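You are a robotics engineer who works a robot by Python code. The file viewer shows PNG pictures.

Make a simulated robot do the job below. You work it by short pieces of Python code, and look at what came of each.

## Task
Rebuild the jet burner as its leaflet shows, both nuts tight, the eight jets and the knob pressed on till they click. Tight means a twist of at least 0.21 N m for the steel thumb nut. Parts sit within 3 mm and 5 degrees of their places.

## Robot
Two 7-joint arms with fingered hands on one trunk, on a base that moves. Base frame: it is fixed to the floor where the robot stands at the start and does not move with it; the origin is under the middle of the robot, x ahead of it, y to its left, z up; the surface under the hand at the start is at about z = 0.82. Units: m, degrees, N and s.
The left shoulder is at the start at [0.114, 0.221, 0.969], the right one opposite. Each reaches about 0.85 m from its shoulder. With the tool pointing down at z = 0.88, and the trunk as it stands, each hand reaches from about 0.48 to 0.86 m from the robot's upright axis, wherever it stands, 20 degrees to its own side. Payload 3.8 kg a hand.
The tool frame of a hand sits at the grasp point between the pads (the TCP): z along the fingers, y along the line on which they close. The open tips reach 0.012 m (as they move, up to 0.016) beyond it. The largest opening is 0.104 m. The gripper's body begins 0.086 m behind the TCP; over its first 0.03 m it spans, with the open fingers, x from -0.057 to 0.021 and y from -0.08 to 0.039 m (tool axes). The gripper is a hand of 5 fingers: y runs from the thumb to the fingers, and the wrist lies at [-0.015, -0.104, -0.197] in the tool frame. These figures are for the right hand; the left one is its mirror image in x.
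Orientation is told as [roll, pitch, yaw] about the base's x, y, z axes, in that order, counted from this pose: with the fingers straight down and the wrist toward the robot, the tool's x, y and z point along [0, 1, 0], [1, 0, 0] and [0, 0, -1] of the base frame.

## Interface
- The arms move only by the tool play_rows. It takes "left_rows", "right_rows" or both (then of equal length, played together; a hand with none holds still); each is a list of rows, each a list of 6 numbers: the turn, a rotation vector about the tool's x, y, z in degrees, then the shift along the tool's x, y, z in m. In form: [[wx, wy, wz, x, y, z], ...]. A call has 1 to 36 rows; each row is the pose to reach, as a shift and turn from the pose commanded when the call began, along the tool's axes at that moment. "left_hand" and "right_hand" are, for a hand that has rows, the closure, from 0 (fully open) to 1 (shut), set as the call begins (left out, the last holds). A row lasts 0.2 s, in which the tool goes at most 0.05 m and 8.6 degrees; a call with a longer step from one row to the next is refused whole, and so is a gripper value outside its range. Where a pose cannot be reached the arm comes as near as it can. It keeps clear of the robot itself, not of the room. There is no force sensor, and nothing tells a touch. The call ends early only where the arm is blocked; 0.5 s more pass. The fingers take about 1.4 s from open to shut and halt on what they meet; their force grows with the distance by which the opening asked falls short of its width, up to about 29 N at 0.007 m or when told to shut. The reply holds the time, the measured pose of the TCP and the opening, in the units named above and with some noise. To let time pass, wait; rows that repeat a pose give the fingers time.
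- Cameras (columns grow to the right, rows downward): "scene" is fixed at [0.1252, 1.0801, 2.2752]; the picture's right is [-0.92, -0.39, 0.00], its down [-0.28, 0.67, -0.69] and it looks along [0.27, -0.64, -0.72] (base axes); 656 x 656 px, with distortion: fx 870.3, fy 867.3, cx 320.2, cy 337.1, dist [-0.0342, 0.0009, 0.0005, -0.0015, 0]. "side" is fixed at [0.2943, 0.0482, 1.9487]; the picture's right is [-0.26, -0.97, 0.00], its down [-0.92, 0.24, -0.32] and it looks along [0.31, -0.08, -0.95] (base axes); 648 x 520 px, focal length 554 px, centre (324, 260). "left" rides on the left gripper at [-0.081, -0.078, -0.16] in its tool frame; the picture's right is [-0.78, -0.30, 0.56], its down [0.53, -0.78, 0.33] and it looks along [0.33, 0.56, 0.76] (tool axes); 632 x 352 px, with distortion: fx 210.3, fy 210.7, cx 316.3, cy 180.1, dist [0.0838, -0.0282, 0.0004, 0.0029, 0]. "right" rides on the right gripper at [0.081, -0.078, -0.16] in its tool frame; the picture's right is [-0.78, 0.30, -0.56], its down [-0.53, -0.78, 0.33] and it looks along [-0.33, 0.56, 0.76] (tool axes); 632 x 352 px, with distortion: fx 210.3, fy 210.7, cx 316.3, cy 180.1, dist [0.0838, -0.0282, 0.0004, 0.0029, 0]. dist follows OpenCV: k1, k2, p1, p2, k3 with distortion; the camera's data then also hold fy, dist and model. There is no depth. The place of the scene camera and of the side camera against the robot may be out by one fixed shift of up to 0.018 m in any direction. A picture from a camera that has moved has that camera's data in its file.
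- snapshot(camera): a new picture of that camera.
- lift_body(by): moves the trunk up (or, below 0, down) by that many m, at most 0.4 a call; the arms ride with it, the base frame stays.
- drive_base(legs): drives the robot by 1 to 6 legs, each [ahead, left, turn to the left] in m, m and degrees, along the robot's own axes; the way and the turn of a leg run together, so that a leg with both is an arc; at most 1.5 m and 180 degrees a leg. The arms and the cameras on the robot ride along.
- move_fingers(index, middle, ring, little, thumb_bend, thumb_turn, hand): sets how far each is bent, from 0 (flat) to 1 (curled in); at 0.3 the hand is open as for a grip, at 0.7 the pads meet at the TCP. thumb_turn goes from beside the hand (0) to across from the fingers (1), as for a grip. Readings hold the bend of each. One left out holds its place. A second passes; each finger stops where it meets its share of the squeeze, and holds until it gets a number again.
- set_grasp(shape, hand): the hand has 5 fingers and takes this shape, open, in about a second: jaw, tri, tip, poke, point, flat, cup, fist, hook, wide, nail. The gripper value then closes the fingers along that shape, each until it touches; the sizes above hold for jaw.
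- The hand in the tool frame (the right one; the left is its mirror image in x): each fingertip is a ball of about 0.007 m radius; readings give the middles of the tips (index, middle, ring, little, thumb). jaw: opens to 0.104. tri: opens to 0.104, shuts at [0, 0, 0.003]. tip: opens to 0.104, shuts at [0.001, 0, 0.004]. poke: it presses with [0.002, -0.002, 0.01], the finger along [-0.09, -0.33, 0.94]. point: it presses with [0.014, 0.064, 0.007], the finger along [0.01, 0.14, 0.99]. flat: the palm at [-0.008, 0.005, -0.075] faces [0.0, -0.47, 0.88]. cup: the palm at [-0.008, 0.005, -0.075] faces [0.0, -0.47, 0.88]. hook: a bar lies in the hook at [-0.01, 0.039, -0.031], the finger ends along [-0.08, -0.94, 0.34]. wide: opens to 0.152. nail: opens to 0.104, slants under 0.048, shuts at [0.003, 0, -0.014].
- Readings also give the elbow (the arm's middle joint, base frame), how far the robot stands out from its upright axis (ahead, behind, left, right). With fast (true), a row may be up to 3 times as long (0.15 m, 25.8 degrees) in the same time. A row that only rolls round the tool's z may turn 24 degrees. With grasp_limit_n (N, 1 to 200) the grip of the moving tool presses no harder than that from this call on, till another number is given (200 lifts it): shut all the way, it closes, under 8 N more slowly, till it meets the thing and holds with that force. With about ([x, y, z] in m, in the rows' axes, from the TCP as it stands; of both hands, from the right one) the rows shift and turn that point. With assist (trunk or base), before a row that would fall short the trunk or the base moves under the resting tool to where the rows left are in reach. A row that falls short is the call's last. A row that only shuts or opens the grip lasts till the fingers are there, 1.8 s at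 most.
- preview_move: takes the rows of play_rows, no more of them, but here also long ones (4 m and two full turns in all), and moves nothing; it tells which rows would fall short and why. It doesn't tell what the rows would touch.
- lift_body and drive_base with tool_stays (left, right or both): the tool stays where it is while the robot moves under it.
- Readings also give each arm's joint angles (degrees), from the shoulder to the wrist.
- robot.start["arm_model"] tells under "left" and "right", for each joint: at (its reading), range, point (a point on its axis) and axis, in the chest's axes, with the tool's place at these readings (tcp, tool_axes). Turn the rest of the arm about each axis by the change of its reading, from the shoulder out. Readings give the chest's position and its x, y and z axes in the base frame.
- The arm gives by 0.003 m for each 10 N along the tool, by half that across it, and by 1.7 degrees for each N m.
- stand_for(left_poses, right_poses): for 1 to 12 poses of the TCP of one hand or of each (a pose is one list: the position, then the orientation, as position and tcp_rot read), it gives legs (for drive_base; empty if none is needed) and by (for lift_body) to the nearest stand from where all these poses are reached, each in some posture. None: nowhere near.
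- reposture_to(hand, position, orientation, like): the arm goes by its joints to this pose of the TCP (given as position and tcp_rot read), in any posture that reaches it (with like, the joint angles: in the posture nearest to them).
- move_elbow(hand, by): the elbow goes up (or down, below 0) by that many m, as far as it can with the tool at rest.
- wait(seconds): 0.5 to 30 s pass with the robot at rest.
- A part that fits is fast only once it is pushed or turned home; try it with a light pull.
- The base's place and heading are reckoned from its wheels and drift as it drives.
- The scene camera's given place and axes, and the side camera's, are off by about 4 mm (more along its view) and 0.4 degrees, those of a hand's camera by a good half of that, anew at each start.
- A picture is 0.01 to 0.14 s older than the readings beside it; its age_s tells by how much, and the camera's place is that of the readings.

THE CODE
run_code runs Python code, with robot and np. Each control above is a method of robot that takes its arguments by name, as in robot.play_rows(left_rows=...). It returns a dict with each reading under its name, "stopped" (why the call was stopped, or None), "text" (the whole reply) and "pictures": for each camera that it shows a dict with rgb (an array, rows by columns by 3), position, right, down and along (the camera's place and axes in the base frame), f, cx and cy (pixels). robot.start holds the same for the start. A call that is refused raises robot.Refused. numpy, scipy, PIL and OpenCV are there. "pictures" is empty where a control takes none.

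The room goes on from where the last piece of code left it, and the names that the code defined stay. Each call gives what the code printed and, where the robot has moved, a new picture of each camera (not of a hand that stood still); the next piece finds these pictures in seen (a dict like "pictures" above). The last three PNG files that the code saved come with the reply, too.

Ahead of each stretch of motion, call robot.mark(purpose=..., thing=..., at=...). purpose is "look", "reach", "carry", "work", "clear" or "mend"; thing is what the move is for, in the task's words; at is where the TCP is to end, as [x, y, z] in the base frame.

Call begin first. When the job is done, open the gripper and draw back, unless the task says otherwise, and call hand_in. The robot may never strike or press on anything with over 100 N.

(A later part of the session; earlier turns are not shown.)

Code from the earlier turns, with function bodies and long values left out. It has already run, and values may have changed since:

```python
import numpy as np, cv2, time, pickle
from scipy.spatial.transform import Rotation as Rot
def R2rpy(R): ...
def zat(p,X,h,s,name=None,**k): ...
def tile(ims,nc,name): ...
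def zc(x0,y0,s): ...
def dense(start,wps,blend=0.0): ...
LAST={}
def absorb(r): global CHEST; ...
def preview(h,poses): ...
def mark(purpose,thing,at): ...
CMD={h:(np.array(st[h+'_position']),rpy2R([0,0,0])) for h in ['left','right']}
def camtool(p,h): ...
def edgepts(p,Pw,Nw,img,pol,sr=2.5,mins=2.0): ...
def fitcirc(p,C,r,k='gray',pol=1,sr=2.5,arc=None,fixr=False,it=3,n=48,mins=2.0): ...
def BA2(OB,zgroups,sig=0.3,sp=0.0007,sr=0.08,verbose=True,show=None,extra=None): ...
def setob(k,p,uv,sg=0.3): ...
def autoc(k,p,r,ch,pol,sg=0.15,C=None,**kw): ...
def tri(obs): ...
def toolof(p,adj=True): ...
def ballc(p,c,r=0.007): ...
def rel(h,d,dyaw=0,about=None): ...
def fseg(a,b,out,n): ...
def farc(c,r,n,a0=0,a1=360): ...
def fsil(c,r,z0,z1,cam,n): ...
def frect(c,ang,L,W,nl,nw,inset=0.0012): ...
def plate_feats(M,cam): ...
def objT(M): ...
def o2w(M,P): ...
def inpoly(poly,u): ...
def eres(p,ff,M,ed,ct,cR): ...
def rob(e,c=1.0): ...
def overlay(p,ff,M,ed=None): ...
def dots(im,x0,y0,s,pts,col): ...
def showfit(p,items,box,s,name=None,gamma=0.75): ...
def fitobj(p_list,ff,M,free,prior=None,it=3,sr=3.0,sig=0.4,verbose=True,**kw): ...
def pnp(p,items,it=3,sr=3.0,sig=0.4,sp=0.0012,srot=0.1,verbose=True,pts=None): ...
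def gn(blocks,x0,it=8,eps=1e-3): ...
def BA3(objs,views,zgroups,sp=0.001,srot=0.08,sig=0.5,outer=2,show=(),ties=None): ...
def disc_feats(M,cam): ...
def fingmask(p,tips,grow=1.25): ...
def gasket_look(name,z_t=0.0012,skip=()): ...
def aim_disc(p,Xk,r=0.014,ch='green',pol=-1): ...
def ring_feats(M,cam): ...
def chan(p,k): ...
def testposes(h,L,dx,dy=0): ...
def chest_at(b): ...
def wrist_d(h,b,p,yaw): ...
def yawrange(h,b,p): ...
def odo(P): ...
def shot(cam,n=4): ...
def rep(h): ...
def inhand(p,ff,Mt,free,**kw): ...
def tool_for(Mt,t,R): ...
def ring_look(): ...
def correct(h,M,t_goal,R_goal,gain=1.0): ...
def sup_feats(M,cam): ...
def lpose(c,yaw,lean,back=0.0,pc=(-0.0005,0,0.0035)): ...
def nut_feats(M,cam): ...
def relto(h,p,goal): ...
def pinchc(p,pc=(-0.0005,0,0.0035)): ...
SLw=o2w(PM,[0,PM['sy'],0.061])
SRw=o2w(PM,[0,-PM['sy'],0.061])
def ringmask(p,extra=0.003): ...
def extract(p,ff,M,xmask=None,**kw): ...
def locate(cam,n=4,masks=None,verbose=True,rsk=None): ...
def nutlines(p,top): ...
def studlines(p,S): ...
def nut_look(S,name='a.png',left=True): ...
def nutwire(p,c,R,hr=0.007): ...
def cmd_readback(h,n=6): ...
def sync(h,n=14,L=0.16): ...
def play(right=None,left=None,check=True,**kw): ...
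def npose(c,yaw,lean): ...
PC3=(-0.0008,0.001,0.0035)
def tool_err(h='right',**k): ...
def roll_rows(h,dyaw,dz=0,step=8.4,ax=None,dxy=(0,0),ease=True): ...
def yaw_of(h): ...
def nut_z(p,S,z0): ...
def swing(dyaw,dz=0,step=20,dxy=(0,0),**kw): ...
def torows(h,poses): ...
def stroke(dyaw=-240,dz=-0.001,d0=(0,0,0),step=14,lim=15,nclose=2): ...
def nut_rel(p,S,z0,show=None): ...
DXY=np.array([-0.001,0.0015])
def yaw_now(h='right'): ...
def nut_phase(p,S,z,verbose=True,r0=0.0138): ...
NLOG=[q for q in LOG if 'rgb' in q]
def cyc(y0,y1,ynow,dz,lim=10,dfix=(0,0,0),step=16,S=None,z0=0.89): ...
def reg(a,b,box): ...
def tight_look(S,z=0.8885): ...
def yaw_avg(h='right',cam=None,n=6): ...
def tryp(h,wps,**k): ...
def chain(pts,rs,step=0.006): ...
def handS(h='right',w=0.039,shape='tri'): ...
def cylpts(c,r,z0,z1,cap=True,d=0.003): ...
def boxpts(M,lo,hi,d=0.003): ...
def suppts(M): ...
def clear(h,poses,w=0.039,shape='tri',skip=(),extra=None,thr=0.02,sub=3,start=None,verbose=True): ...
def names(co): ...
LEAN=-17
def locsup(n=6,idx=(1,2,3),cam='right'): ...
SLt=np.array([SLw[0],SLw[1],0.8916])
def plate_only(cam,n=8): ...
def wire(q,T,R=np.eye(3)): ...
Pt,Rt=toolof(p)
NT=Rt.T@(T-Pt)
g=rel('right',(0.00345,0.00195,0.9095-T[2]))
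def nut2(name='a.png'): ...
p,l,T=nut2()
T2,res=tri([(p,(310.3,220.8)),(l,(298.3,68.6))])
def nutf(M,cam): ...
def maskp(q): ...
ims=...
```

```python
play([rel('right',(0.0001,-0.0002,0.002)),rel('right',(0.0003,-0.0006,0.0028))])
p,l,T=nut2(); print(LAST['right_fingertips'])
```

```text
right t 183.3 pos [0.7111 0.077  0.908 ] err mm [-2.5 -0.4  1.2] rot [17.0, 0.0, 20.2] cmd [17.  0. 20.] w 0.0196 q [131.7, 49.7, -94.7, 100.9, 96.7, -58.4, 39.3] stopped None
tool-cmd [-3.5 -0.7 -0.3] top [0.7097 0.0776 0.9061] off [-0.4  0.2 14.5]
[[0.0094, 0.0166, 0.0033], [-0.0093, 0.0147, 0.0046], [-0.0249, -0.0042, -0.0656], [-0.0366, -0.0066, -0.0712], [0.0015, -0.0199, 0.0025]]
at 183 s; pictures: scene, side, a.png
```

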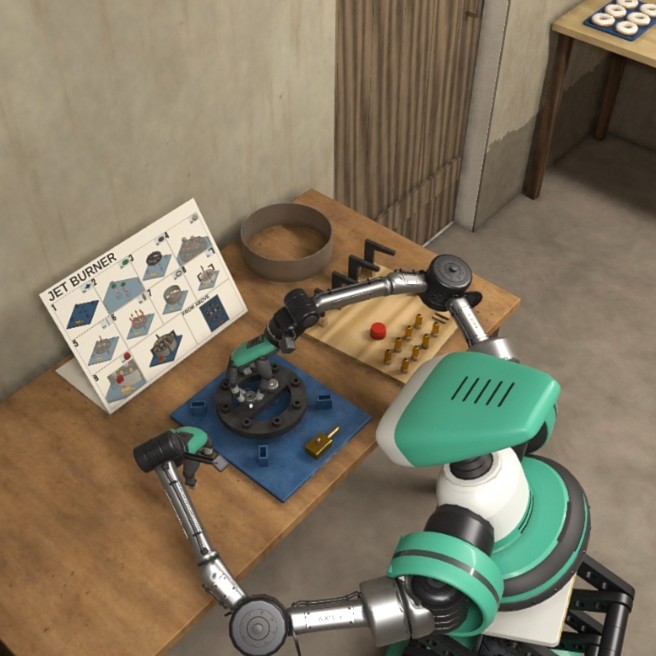

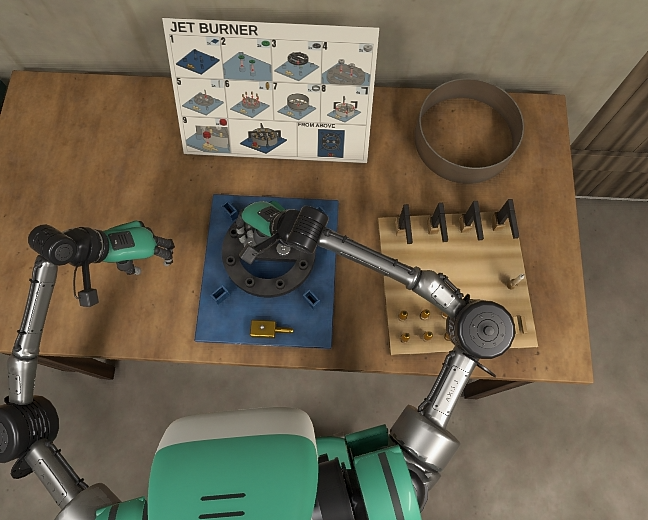

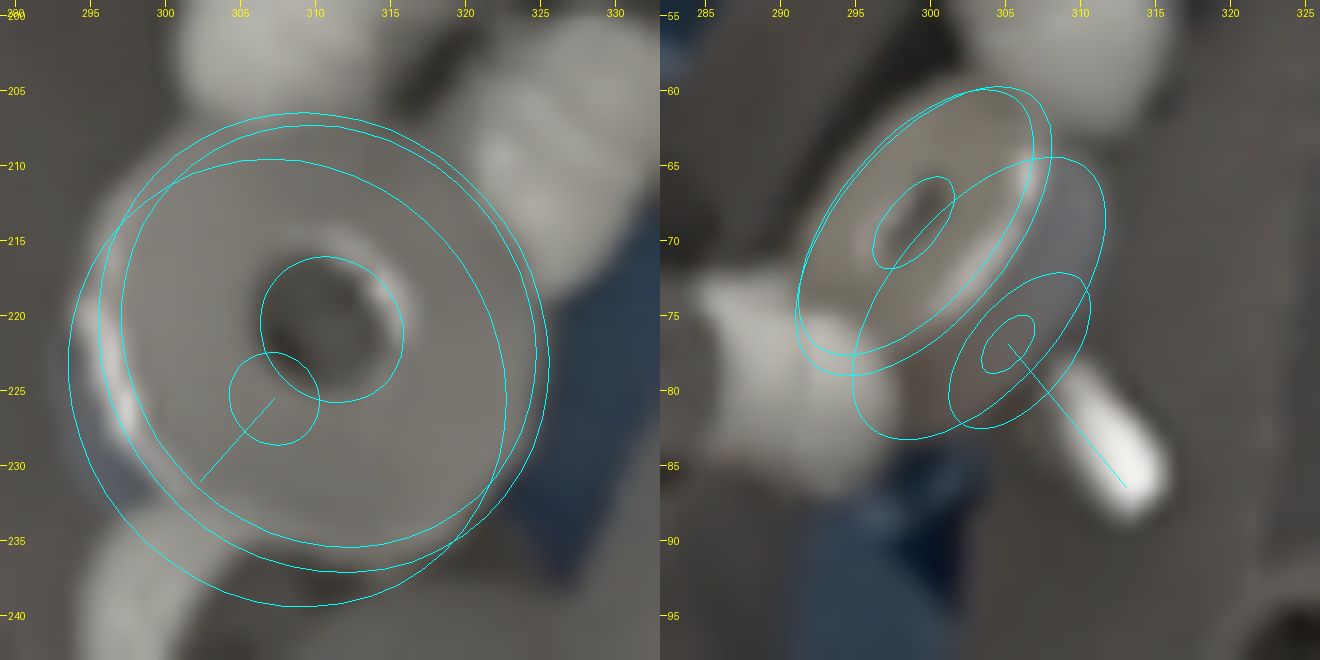

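```python
print(tri([(p,(310.8,219.9)),(l,(298.3,68.2))])[0]-SLt)
mark('work','second steel thumb nut',lpose(SLt+[0,0,-0.002],-100,LEAN,0,PC3)[0])
ab=CMD['right'][0]+CMD['right'][1]@(NT+[0.0003,0.0005,0])
play([rel('right',(0,0,-0.0009*k),-6*k,about=ab) for k in range(1,6)])
p,l,T=nut2(); print(LAST['right_fingertips'])
```

```text
[-0.0007  0.0011  0.0162]
right t 184.8 pos [0.7123 0.0762 0.9027] err mm [-0.6 -1.5  0.4] rot [17.3, 0.0, -10.1] cmd [ 17.   0. -10.] w 0.0197 q [136.6, 46.5, -100.3, 109.4, 76.4, -67.4, 83.8] stopped None
tool-cmd [-2.7 -0.7 -1. ] top [0.7104 0.0779 0.9009] off [0.2 0.5 9.3]
[[0.0082, 0.0157, 0.0044], [-0.0093, 0.0147, 0.0046], [-0.0249, -0.0042, -0.0656], [-0.0366, -0.0066, -0.0712], [0.0002, -0.0189, 0.0032]]
at 185 s; pictures: scene, right, side, a.png
```

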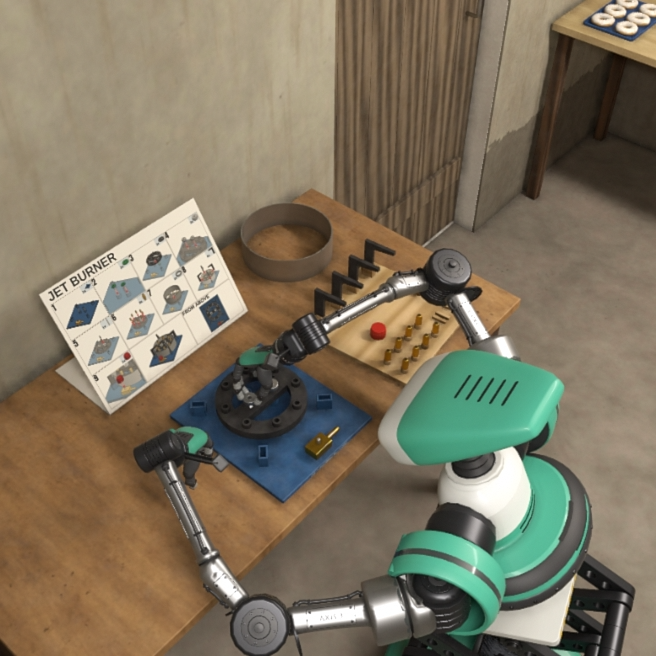

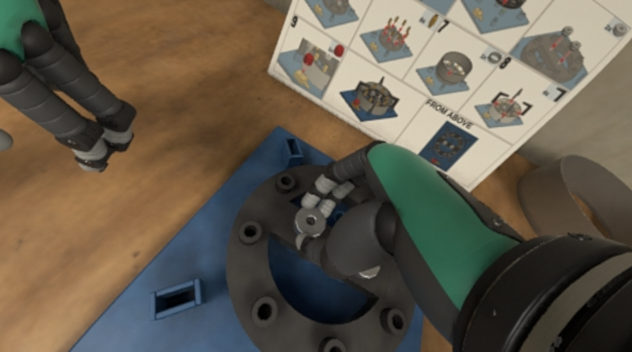

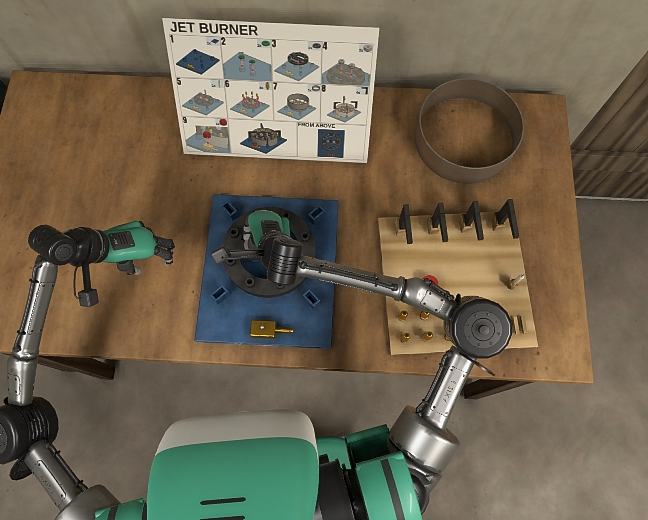

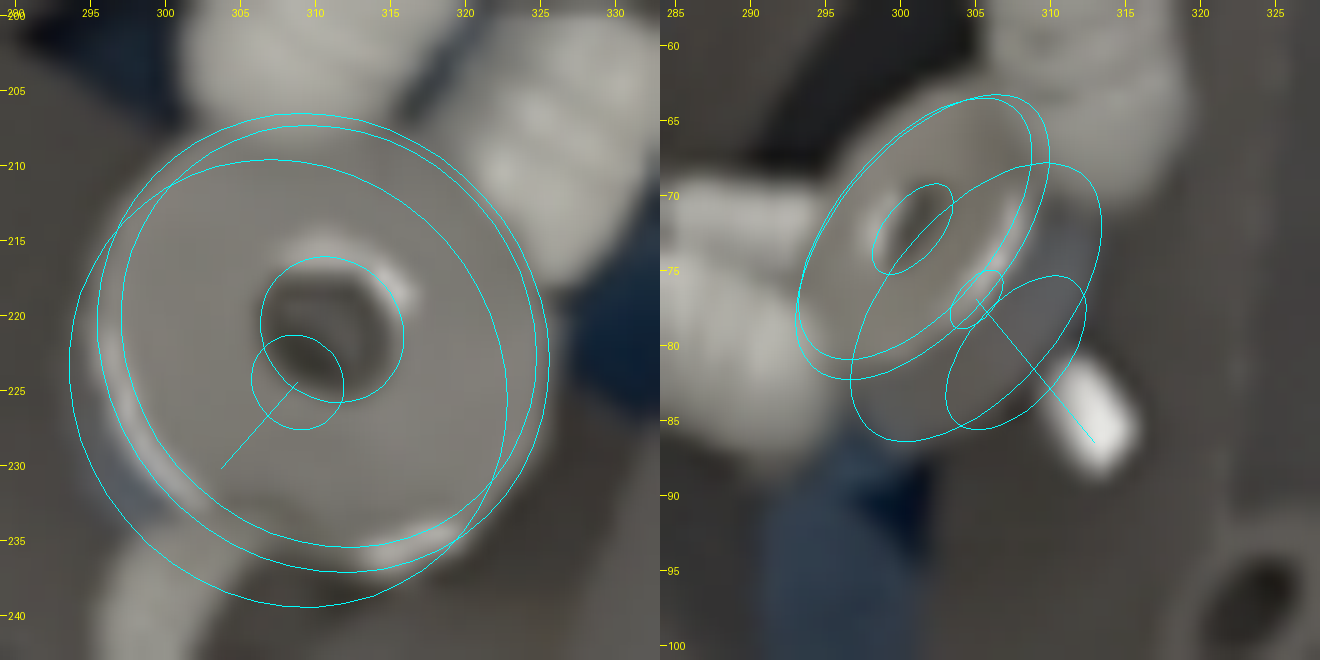

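```python
ab=CMD['right'][0]+CMD['right'][1]@(NT+[0.0003,0.0005,0])
dzs=np.r_[np.linspace(0,-0.0085,7)[1:],np.linspace(-0.0085,-0.0093,8)[1:]]
pp=[rel('right',(-0.0003*k/13,0.0005*k/13,dzs[k-1]),-7.7*k,about=ab) for k in range(1,14)]
clear('right',pp,w=0.024,skip=['studL'])
play(pp)
p,l,T=nut2(); print(LAST['right_fingertips']); nut_rel(p,SLt,0.8935)
```

```text
clear: ring 7mm row13 middle, socks 14mm row8 thumb, nutR 15mm row10 middle
right t 187.9 pos [0.7091 0.0802 0.8942] err mm [-3.3  0.   1.2] rot [17.1, -0.3, -109.8] cmd [  17.     0.  -110.1] w 0.0181 q [142.8, 3.0, -118.5, 69.0, 104.7, -112.6, 167.3] stopped None
tool-cmd [-3.4 -1.1  0.6] top [0.7098 0.0787 0.8933] off [-0.3  1.3  1.7]
[[0.0088, 0.0173, 0.0045], [-0.0086, 0.0155, 0.0043], [-0.0249, -0.0042, -0.0656], [-0.0366, -0.0066, -0.0712], [0.0, -0.0181, 0.0031]]
nut [0.7101 0.077  0.014 ] stud [0.71   0.0767 0.0027] z by map 0.894 z by stud 0.8928 lateral 0.21 -0.1
at 188 s; pictures: scene, right, side, a.png
```

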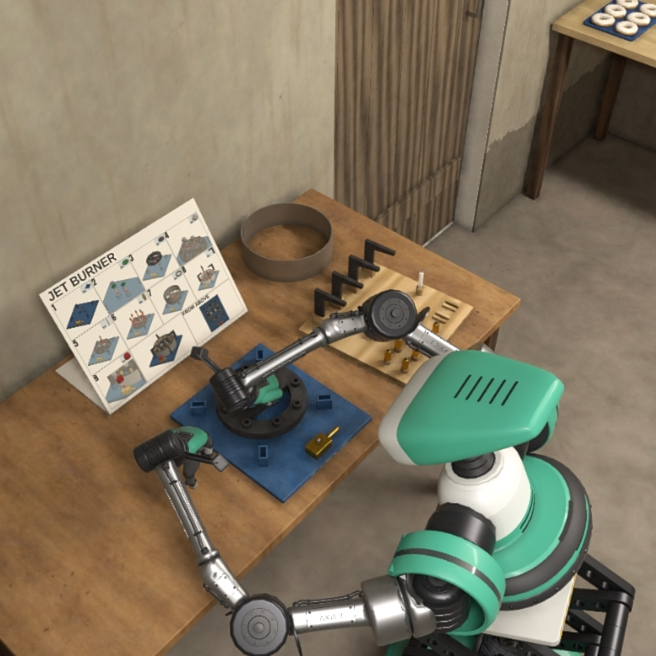

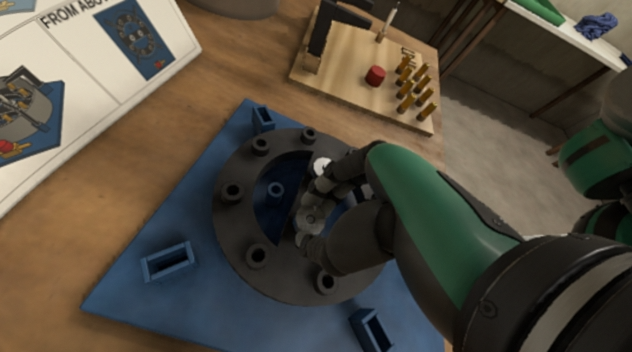

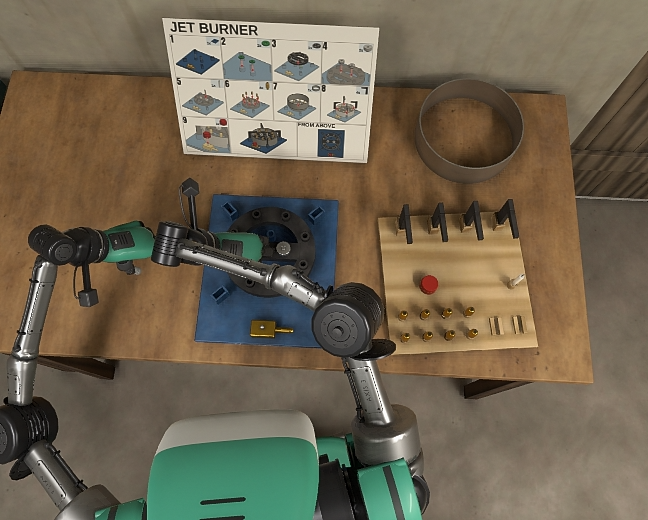

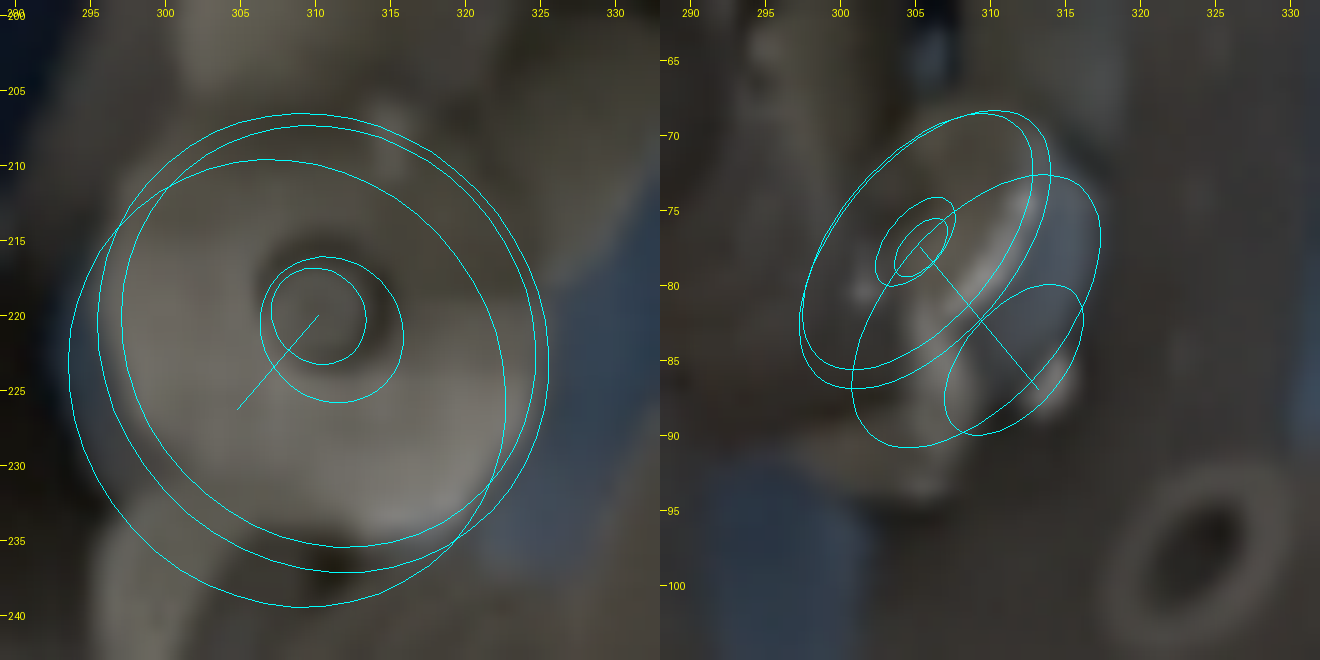

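```python
ERR=np.array([-0.0018,-0.0007,-0.0018])
c0=CMD['right'][0]+CMD['right'][1]@PC3; c1=np.array([SLw[0],SLw[1],0.8880])-ERR
ys=np.r_[-110,-101,np.linspace(-83,136,13),145]; u=np.clip((ys+110)/160,0,1)
pp=[CMD['right']]+[lpose(c0+(c1-c0)*s,y,LEAN*(1-s),0,PC3) for y,s in zip(ys[1:],u[1:])]
clear('right',pp,w=0.039,skip=['studL'])
play(pp,rh=0.62,fast=True)
p=locate('right',verbose=False); z=nut_rel(p,SLt,0.8935); nut_phase(p,SLt,z); print('pinch',pinchc(p,PC3),'err',(toolof(p)[0]-CMD['right'][0])*1e3)
st=roll_rows('right',-255,dz=-0.001,step=16); print(preview('right',st)[:200])
zat(p,SLt,26,12,'a.png',gamma=0.6)
```

```text
clear: socks 5mm row9 index, ring 7mm row2 middle, nutR 11mm row3 middle
right t 192.5 pos [0.7093 0.0769 0.8935] err mm [-3.   0.1  0.2] rot [-0.1, -0.2, 145.4] cmd [  0.   0. 145.] w 0.0393 q [123.5, 9.9, -93.9, 34.5, 133.6, -115.1, -109.5] stopped None
nut [0.7099 0.0774 0.014 ] stud [0.7101 0.0779 0.0028] z by map 0.8937 z by stud 0.893 lateral 0.22 0.26
phase world 5.3 hand 9.9 amp 0.18 mm n 155 yaw 145.4
pinch [0.7087 0.0773 0.8893] err [-3.2158 -0.7885 -0.5456]
every row is in reach
right fingertips at the last pose, as now bent (base frame): [[0.712, 0.051, 0.889], [0.695, 0.057, 0.889], [0.692, 0.095, 0.949], [0.682, 0.1, 0.955], [0.722, 0.105, 0.89]]
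at 193 s; pictures: scene, right, side, a.png
```

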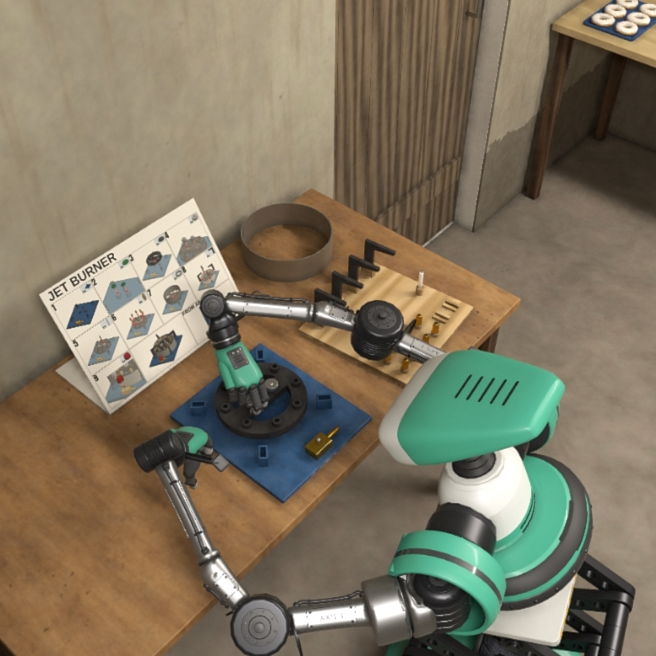

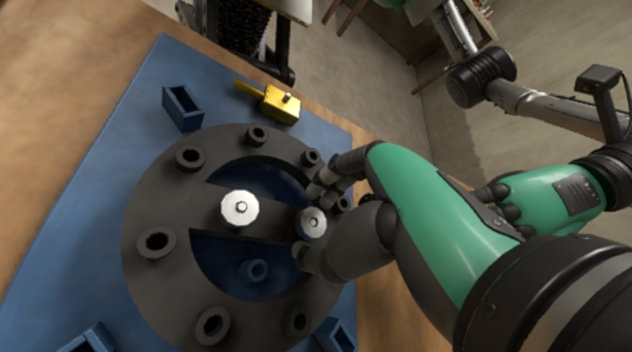

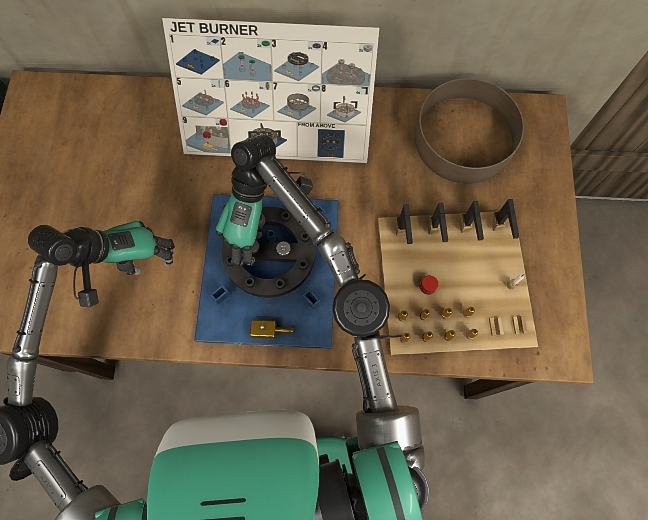

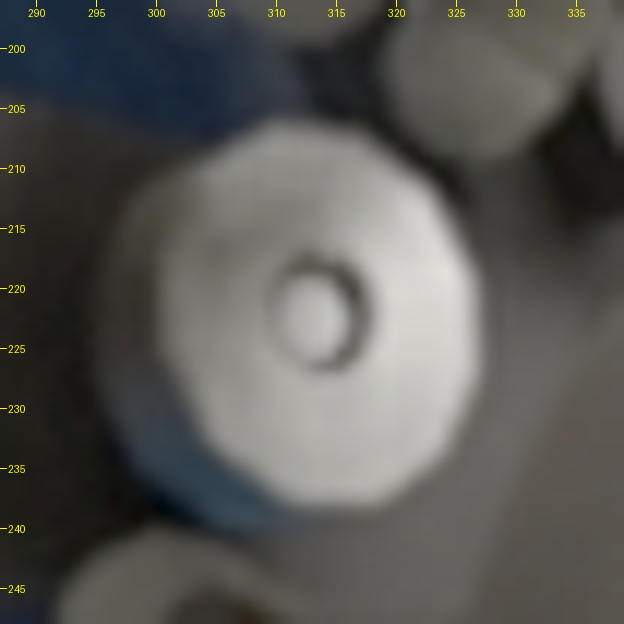

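```python
mark('work','second steel thumb nut',[SLw[0],SLw[1],0.889])
P_=CMD['right']; P1=rel('right',(0.001,0,-0.0003)); CMD['right']=P1; st=roll_rows('right',-260,dz=-0.002,step=16,dxy=DXY); CMD['right']=P_
play([P1,P1]+st,rh=1.0,fast=True,grasp_limit_n=12)
z=cyc(145,-115,-115,-0.0009,S=SLt,z0=0.8928)
z=cyc(145,-115,-115,-0.0009,S=SLt,z0=z)
tile([zat(q,SLt,26,12,gamma=0.6) for q in NLOG[-4:]],2,'a.png')
```

```text
right t 197.1 pos [0.7109 0.0783 0.8932] err mm [-3.3 -0.6  2.2] rot [-0.1, -0.2, -114.6] cmd [   0.    0. -115.] w 0.0185 q [144.5, -7.2, -136.7, 47.7, 129.3, -115.2, 148.2] stopped None
nut [0.7099 0.0773 0.0141] stud [0.7101 0.0778 0.0027] z by map 0.8928 z by stud 0.8922 lateral 0.25 0.29
phase world 10.2 hand 14.8 amp 0.17 mm n 140 yaw 145.4
  open at 145 pinch [0.7097 0.0769 0.8871] err [-3.1669 -1.1549 -0.3687]
nut [0.7097 0.0773 0.014 ] stud [0.7099 0.0772 0.0028] z by map 0.8923 z by stud 0.892 lateral -0.11 -0.2
phase world 0.1 hand 25.0 amp 0.13 mm n 113 yaw -114.9
  shut at -115 pinch [0.7109 0.0765 0.8857] err [-2.1948 -1.7454 -0.8672] rot [0.1, -0.2, -114.8] w 0.0216 None t 206.9
nut [0.71   0.0771 0.0139] stud [0.71   0.0775 0.0027] z by map 0.892 z by stud 0.8917 lateral 0.19 0.12
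phase world 0.3 hand 5.0 amp 0.21 mm n 131 yaw 145.4
  open at 145 pinch [0.7094 0.0775 0.8867] err [-3.5023 -0.545   0.103 ]
nut [0.7098 0.0773 0.0139] stud [0.7102 0.0772 0.0028] z by map 0.8915 z by stud 0.8915 lateral -0.07 -0.2
phase world 8.1 hand 2.6 amp 0.17 mm n 105 yaw -114.6
  shut at -115 pinch [0.7106 0.0769 0.8851] err [-2.4846 -1.3759 -0.6104] rot [0.2, 0.0, -114.7] w 0.0212 None t 217.0
at 217 s; pictures: scene, right, side, a.png
```

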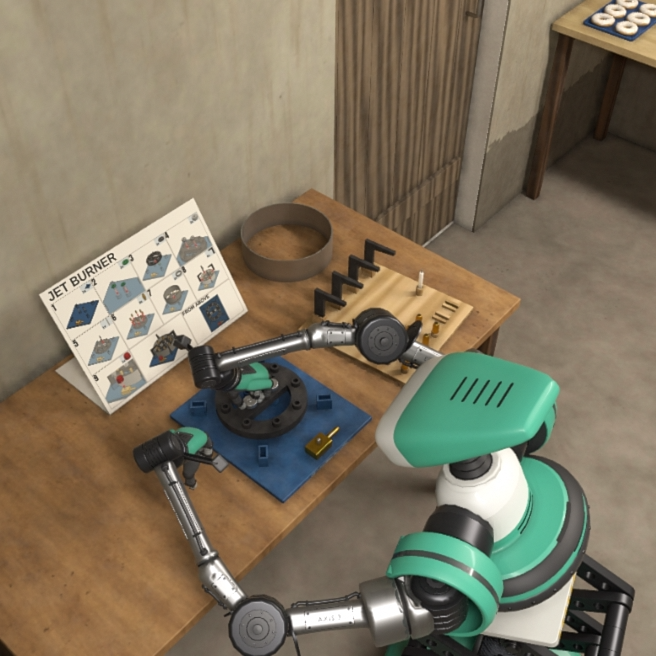

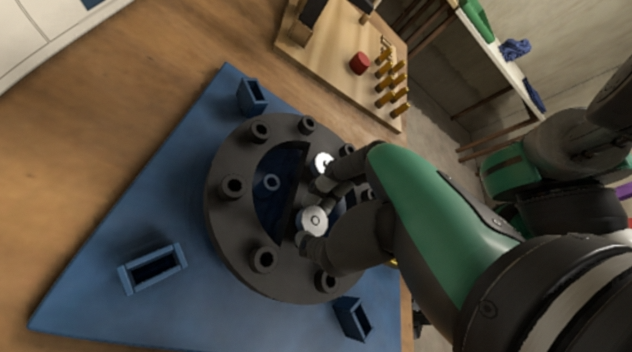

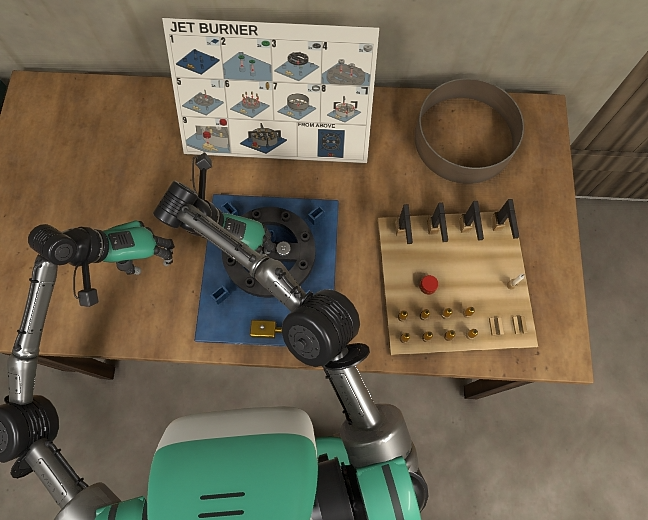

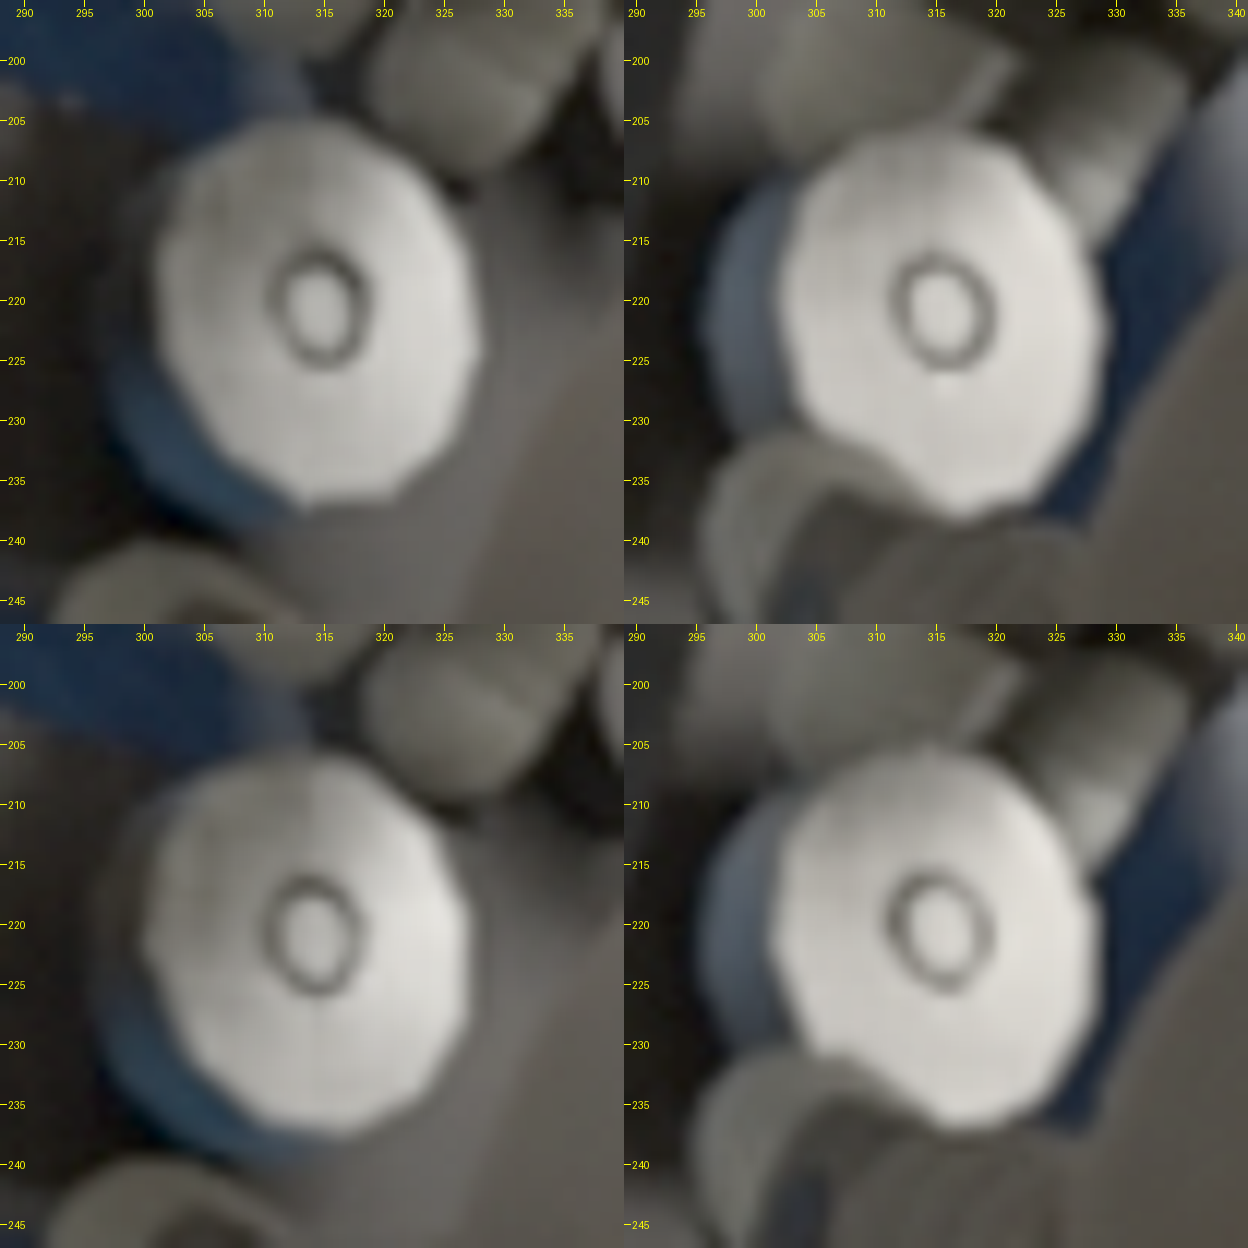

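```python
z=cyc(145,-115,-115,-0.0008,dfix=(0,0.0003,0.0003),S=SLt,z0=0.8912)
z=cyc(145,-115,-115,-0.0008,S=SLt,z0=z)
pr=roll_rows('right',260,step=19,dxy=-DXY)
play([CMD['right']]+pr,rh=0.63,fast=True,quiet=True)
p=locate('right',verbose=False); z=nut_rel(p,SLt,z); nut_phase(p,SLt,z); print('pinch',pinchc(p,PC3)); print('other nut'); nut_rel(p,np.array([SRw[0],SRw[1],0.8916]),0.8885); nut_phase(p,SRw,0.8883)
tile([zat(p,SLt,26,12,gamma=0.6),zat(p,np.array([SRw[0],SRw[1],0.8916]),26,12,gamma=0.8)],2,'a.png')
```

```text
nut [0.7099 0.0771 0.014 ] stud [0.7103 0.0774 0.0025] z by map 0.891 z by stud 0.8909 lateral 0.28 0.42
phase world 6.6 hand 11.2 amp 0.17 mm n 132 yaw 145.4
  open at 145 pinch [0.7113 0.0777 0.8871] err [-1.6086 -0.7282  1.0872]
nut [0.7098 0.0773 0.014 ] stud [0.7104 0.0773 0.0026] z by map 0.8904 z by stud 0.8907 lateral -0.04 -0.19
phase world 25.3 hand 19.9 amp 0.14 mm n 91 yaw -114.6
  shut at -115 pinch [0.7096 0.0782 0.8845] err [-3.465  -0.3841 -0.6876] rot [0.0, 0.1, -114.7] w 0.0211 None t 226.8
nut [0.71   0.0771 0.014 ] stud [0.7102 0.0772 0.0025] z by map 0.8901 z by stud 0.8902 lateral 0.21 0.26
phase world 24.5 hand 29.1 amp 0.19 mm n 139 yaw 145.4
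  open at 145 pinch [0.7113 0.0787 0.8852] err [-1.6418  0.2946 -0.0374]
nut [0.7097 0.0773 0.0139] stud [0.7108 0.0773 0.0025] z by map 0.8897 z by stud 0.8905 lateral -0.09 -0.36
phase world 10.7 hand 5.6 amp 0.13 mm n 106 yaw -114.8
  shut at -115 pinch [0.7111 0.0783 0.8836] err [-2.035  -0.318  -0.7844] rot [0.0, 0.2, -114.9] w 0.0213 None t 236.4
nut [0.7099 0.0769 0.014 ] stud [0.71   0.077  0.0025] z by map 0.8892 z by stud 0.8896 lateral 0.28 0.14
phase world 9.9 hand 14.6 amp 0.17 mm n 151 yaw 145.4
pinch [0.711  0.0785 0.8836]
other nut
nut [0.6903 0.0164 0.0141] stud [0.6906 0.0163 0.0029] z by map 0.8888 z by stud 0.8893 lateral 0.14 0.14
phase world 12.4 hand 17.0 amp 0.16 mm n 180 yaw 145.4
at 241 s; pictures: scene, right, side, a.png
```

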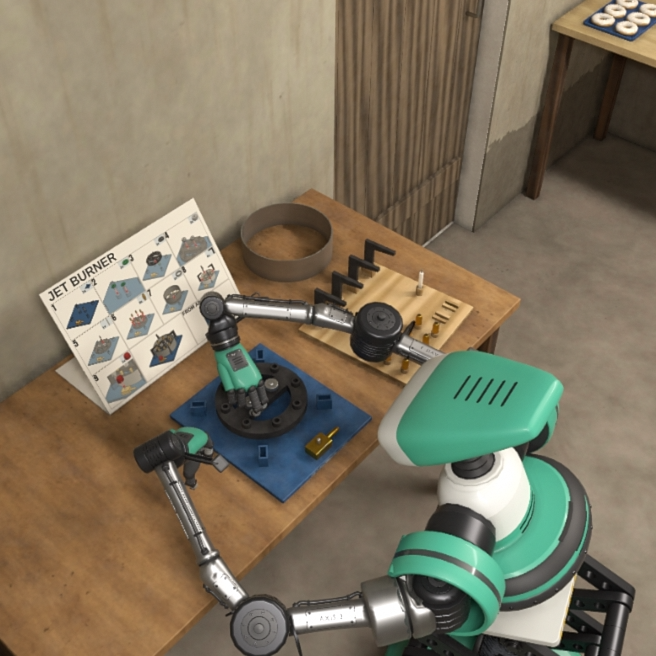

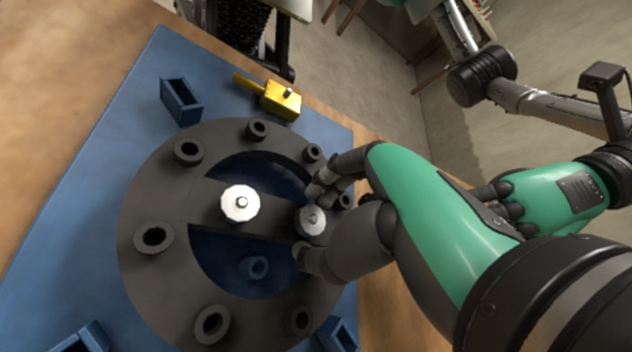

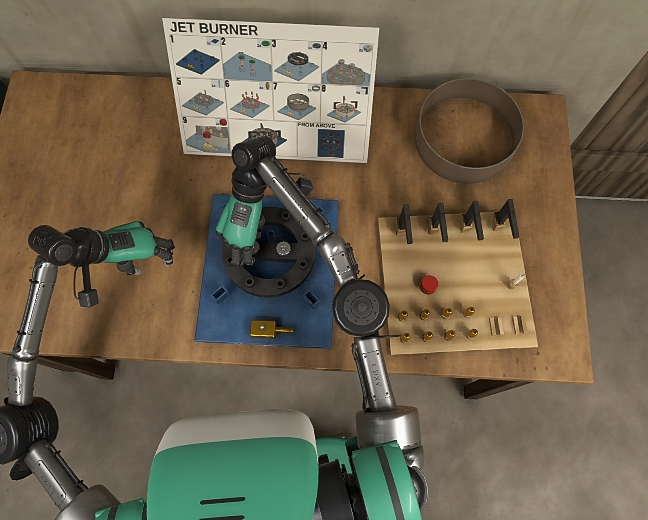

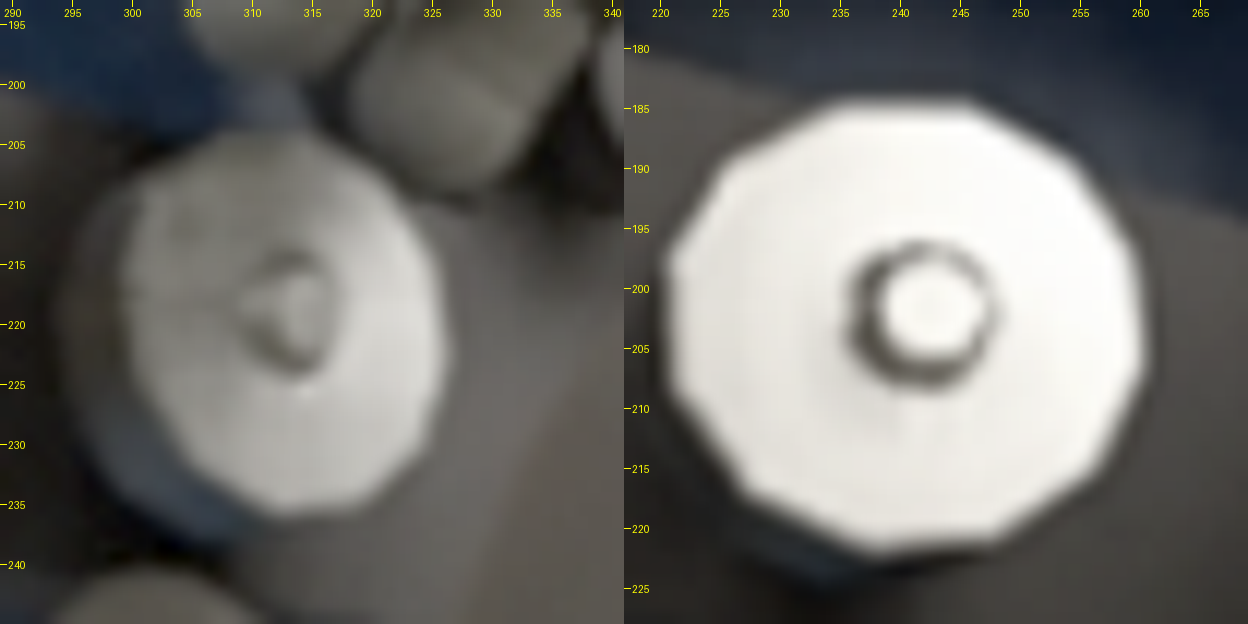

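```python
def twist():
    p=locate('right',n=4,verbose=False); y=R2rpy(toolof(p)[1])[2]; lag=(y-yaw_now()+180)%360-180; F=np.array(LAST['right_fingertips'])
    ph=nut_phase(p,SLt,0.8888,verbose=False); NLOG.append(p)
    print('yaw %.0f lag pnp %.2f read %.2f thumb x %.1f fingers x %.1f %.1f phase %.1f hand %.1f'%(yaw_now(),lag,LAST['right_tcp_rot'][2]-yaw_now(),F[4,0]*1e3,F[0,0]*1e3,F[1,0]*1e3,ph,(ph-y)%30),np.round(pinchc(p,PC3),4)); return lag,F[4,0]
P_=CMD['right']; P1=rel('right',(-0.0007,-0.0008,0.0005)); CMD['right']=P1; st=roll_rows('right',-100,dz=-0.0003,step=14,dxy=DXY*0.4); CMD['right']=P_
play([P1,P1]+st,rh=1.0,fast=True,grasp_limit_n=200,quiet=True)
lag,tx=twist()
while tx>-0.003 and yaw_now()>-80:
    play(roll_rows('right',-35,dz=-0.0001,step=8.4,dxy=DXY*0.13,ease=False),quiet=True); lag,tx=twist()
tile([zat(q,SLt,30,10,gamma=0.6) for q in NLOG[-2:]],2,'a.png')
```

```text
yaw 45 lag pnp 0.37 read 0.40 thumb x -0.4 fingers x 8.2 -8.1 phase 19.0 hand 3.6 [0.7097 0.0779 0.8838]
yaw 10 lag pnp 0.49 read 0.40 thumb x -1.4 fingers x 8.2 -8.6 phase 11.6 hand 1.1 [0.7103 0.0784 0.884 ]
yaw -25 lag pnp 0.40 read 0.40 thumb x -1.4 fingers x 8.3 -8.6 phase 3.1 hand 27.7 [0.7109 0.0784 0.884 ]
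yaw -60 lag pnp 0.36 read 0.20 thumb x -1.4 fingers x 8.3 -8.2 phase 0.9 hand 0.5 [0.7112 0.0777 0.884 ]
yaw -95 lag pnp 0.69 read 0.60 thumb x -4.9 fingers x 8.5 -5.9 phase 9.9 hand 14.2 [0.7126 0.0769 0.8837]
at 252 s; pictures: scene, right, side, a.png
```

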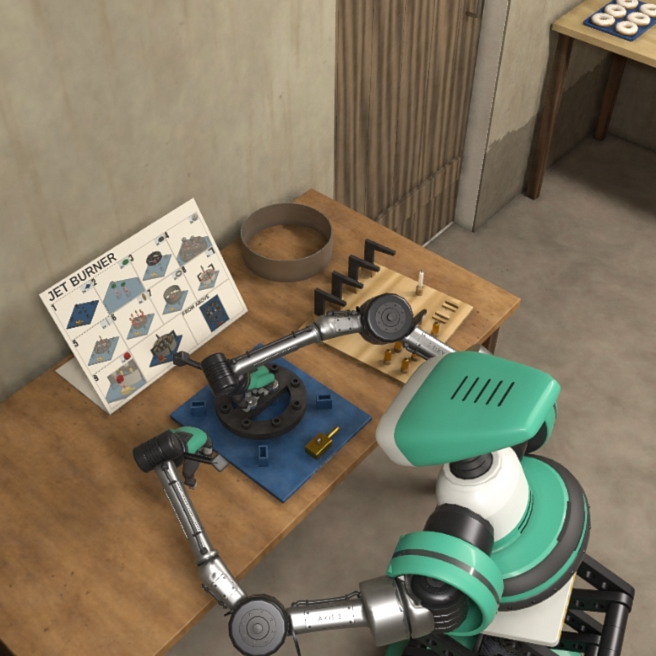

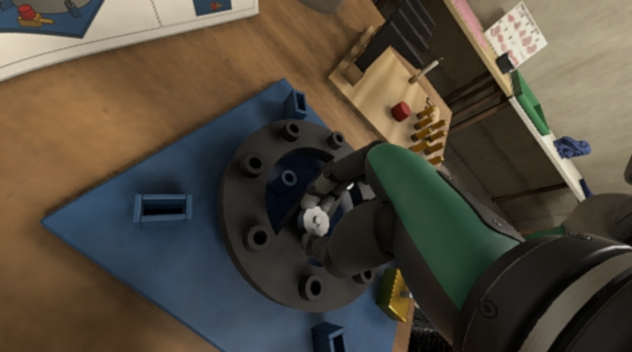

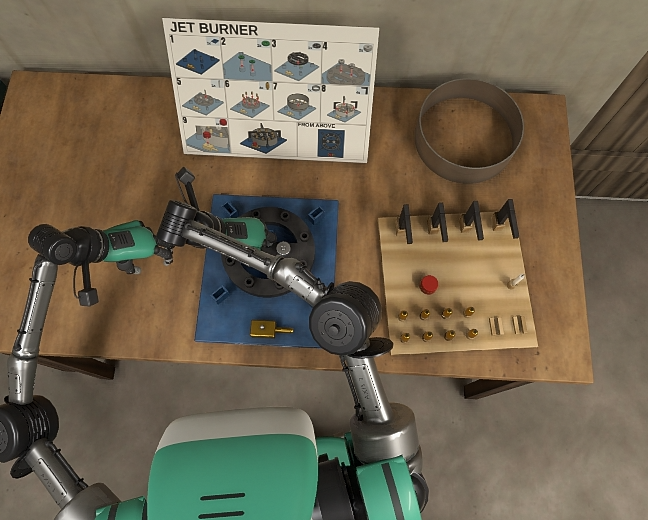

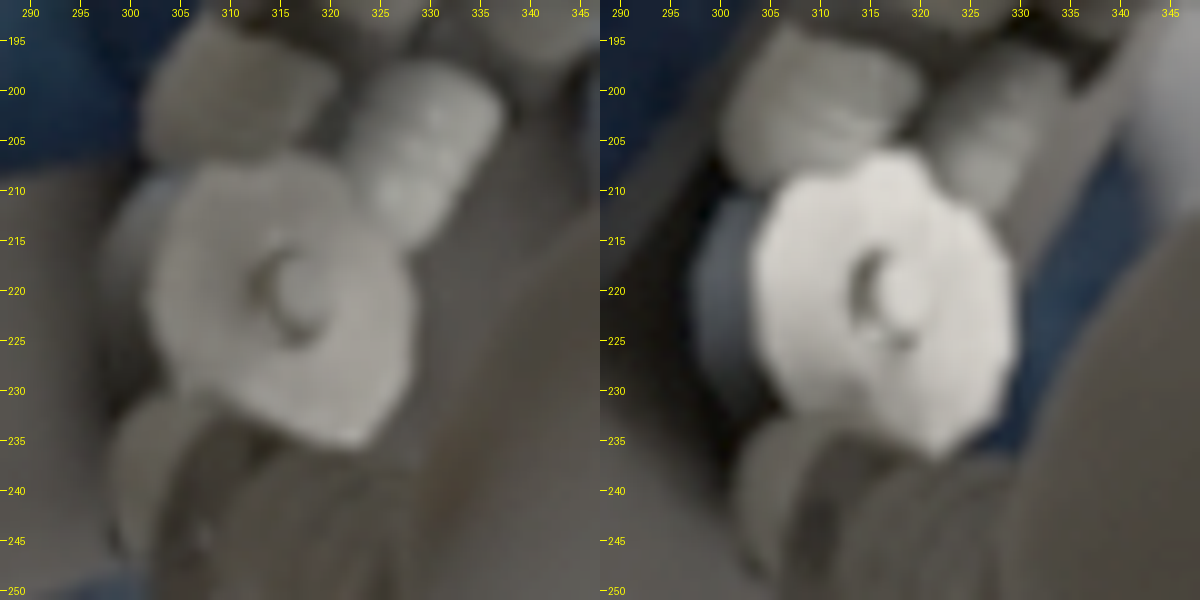

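```python
play(roll_rows('right',-22,step=7,dxy=(-0.0007,0.0004),ease=False),quiet=True); lag,tx=twist()
```

```text
yaw -117 lag pnp 0.61 read 0.60 thumb x -4.3 fingers x 12.0 -9.6 phase 20.5 hand 16.9 [0.7108 0.0768 0.8828]
at 253 s; pictures: scene, right, side
```

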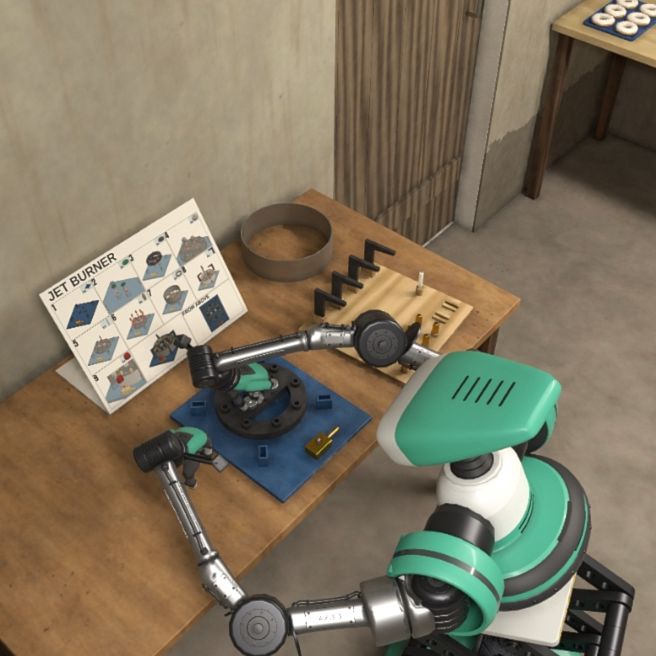

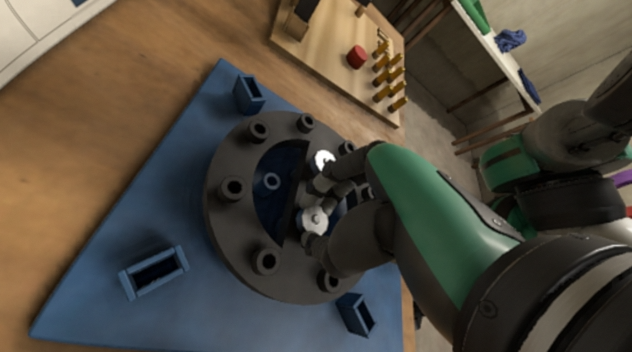

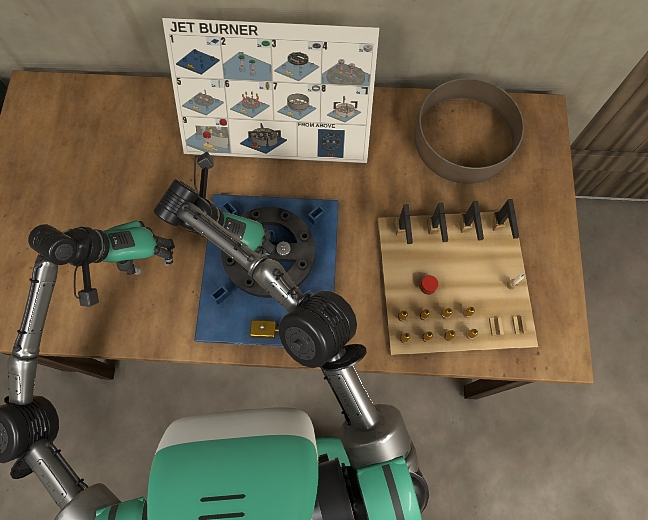

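```python
play([CMD['right']],rh=0.63,quiet=True); print('open'); twist()
play(roll_rows('right',150,dz=0.0006,step=19,dxy=(0.0002,-0.0012)),fast=True,quiet=True); twist(); nut_rel(NLOG[-1],SLt,0.8885)
```

```text
open
yaw -117 lag pnp 0.37 read 0.20 thumb x -2.1 fingers x 9.3 -8.4 phase 23.4 hand 20.1 [0.7086 0.0775 0.8832]
yaw 33 lag pnp 0.36 read 0.30 thumb x -2.1 fingers x 9.3 -8.3 phase 21.3 hand 18.0 [0.709  0.0771 0.8852]
nut [0.7105 0.0762 0.0146] stud [0.7111 0.0766 0.0035] z by map 0.8894 z by stud 0.8878 lateral -1.04 -0.6
at 257 s; pictures: scene, right, side
```

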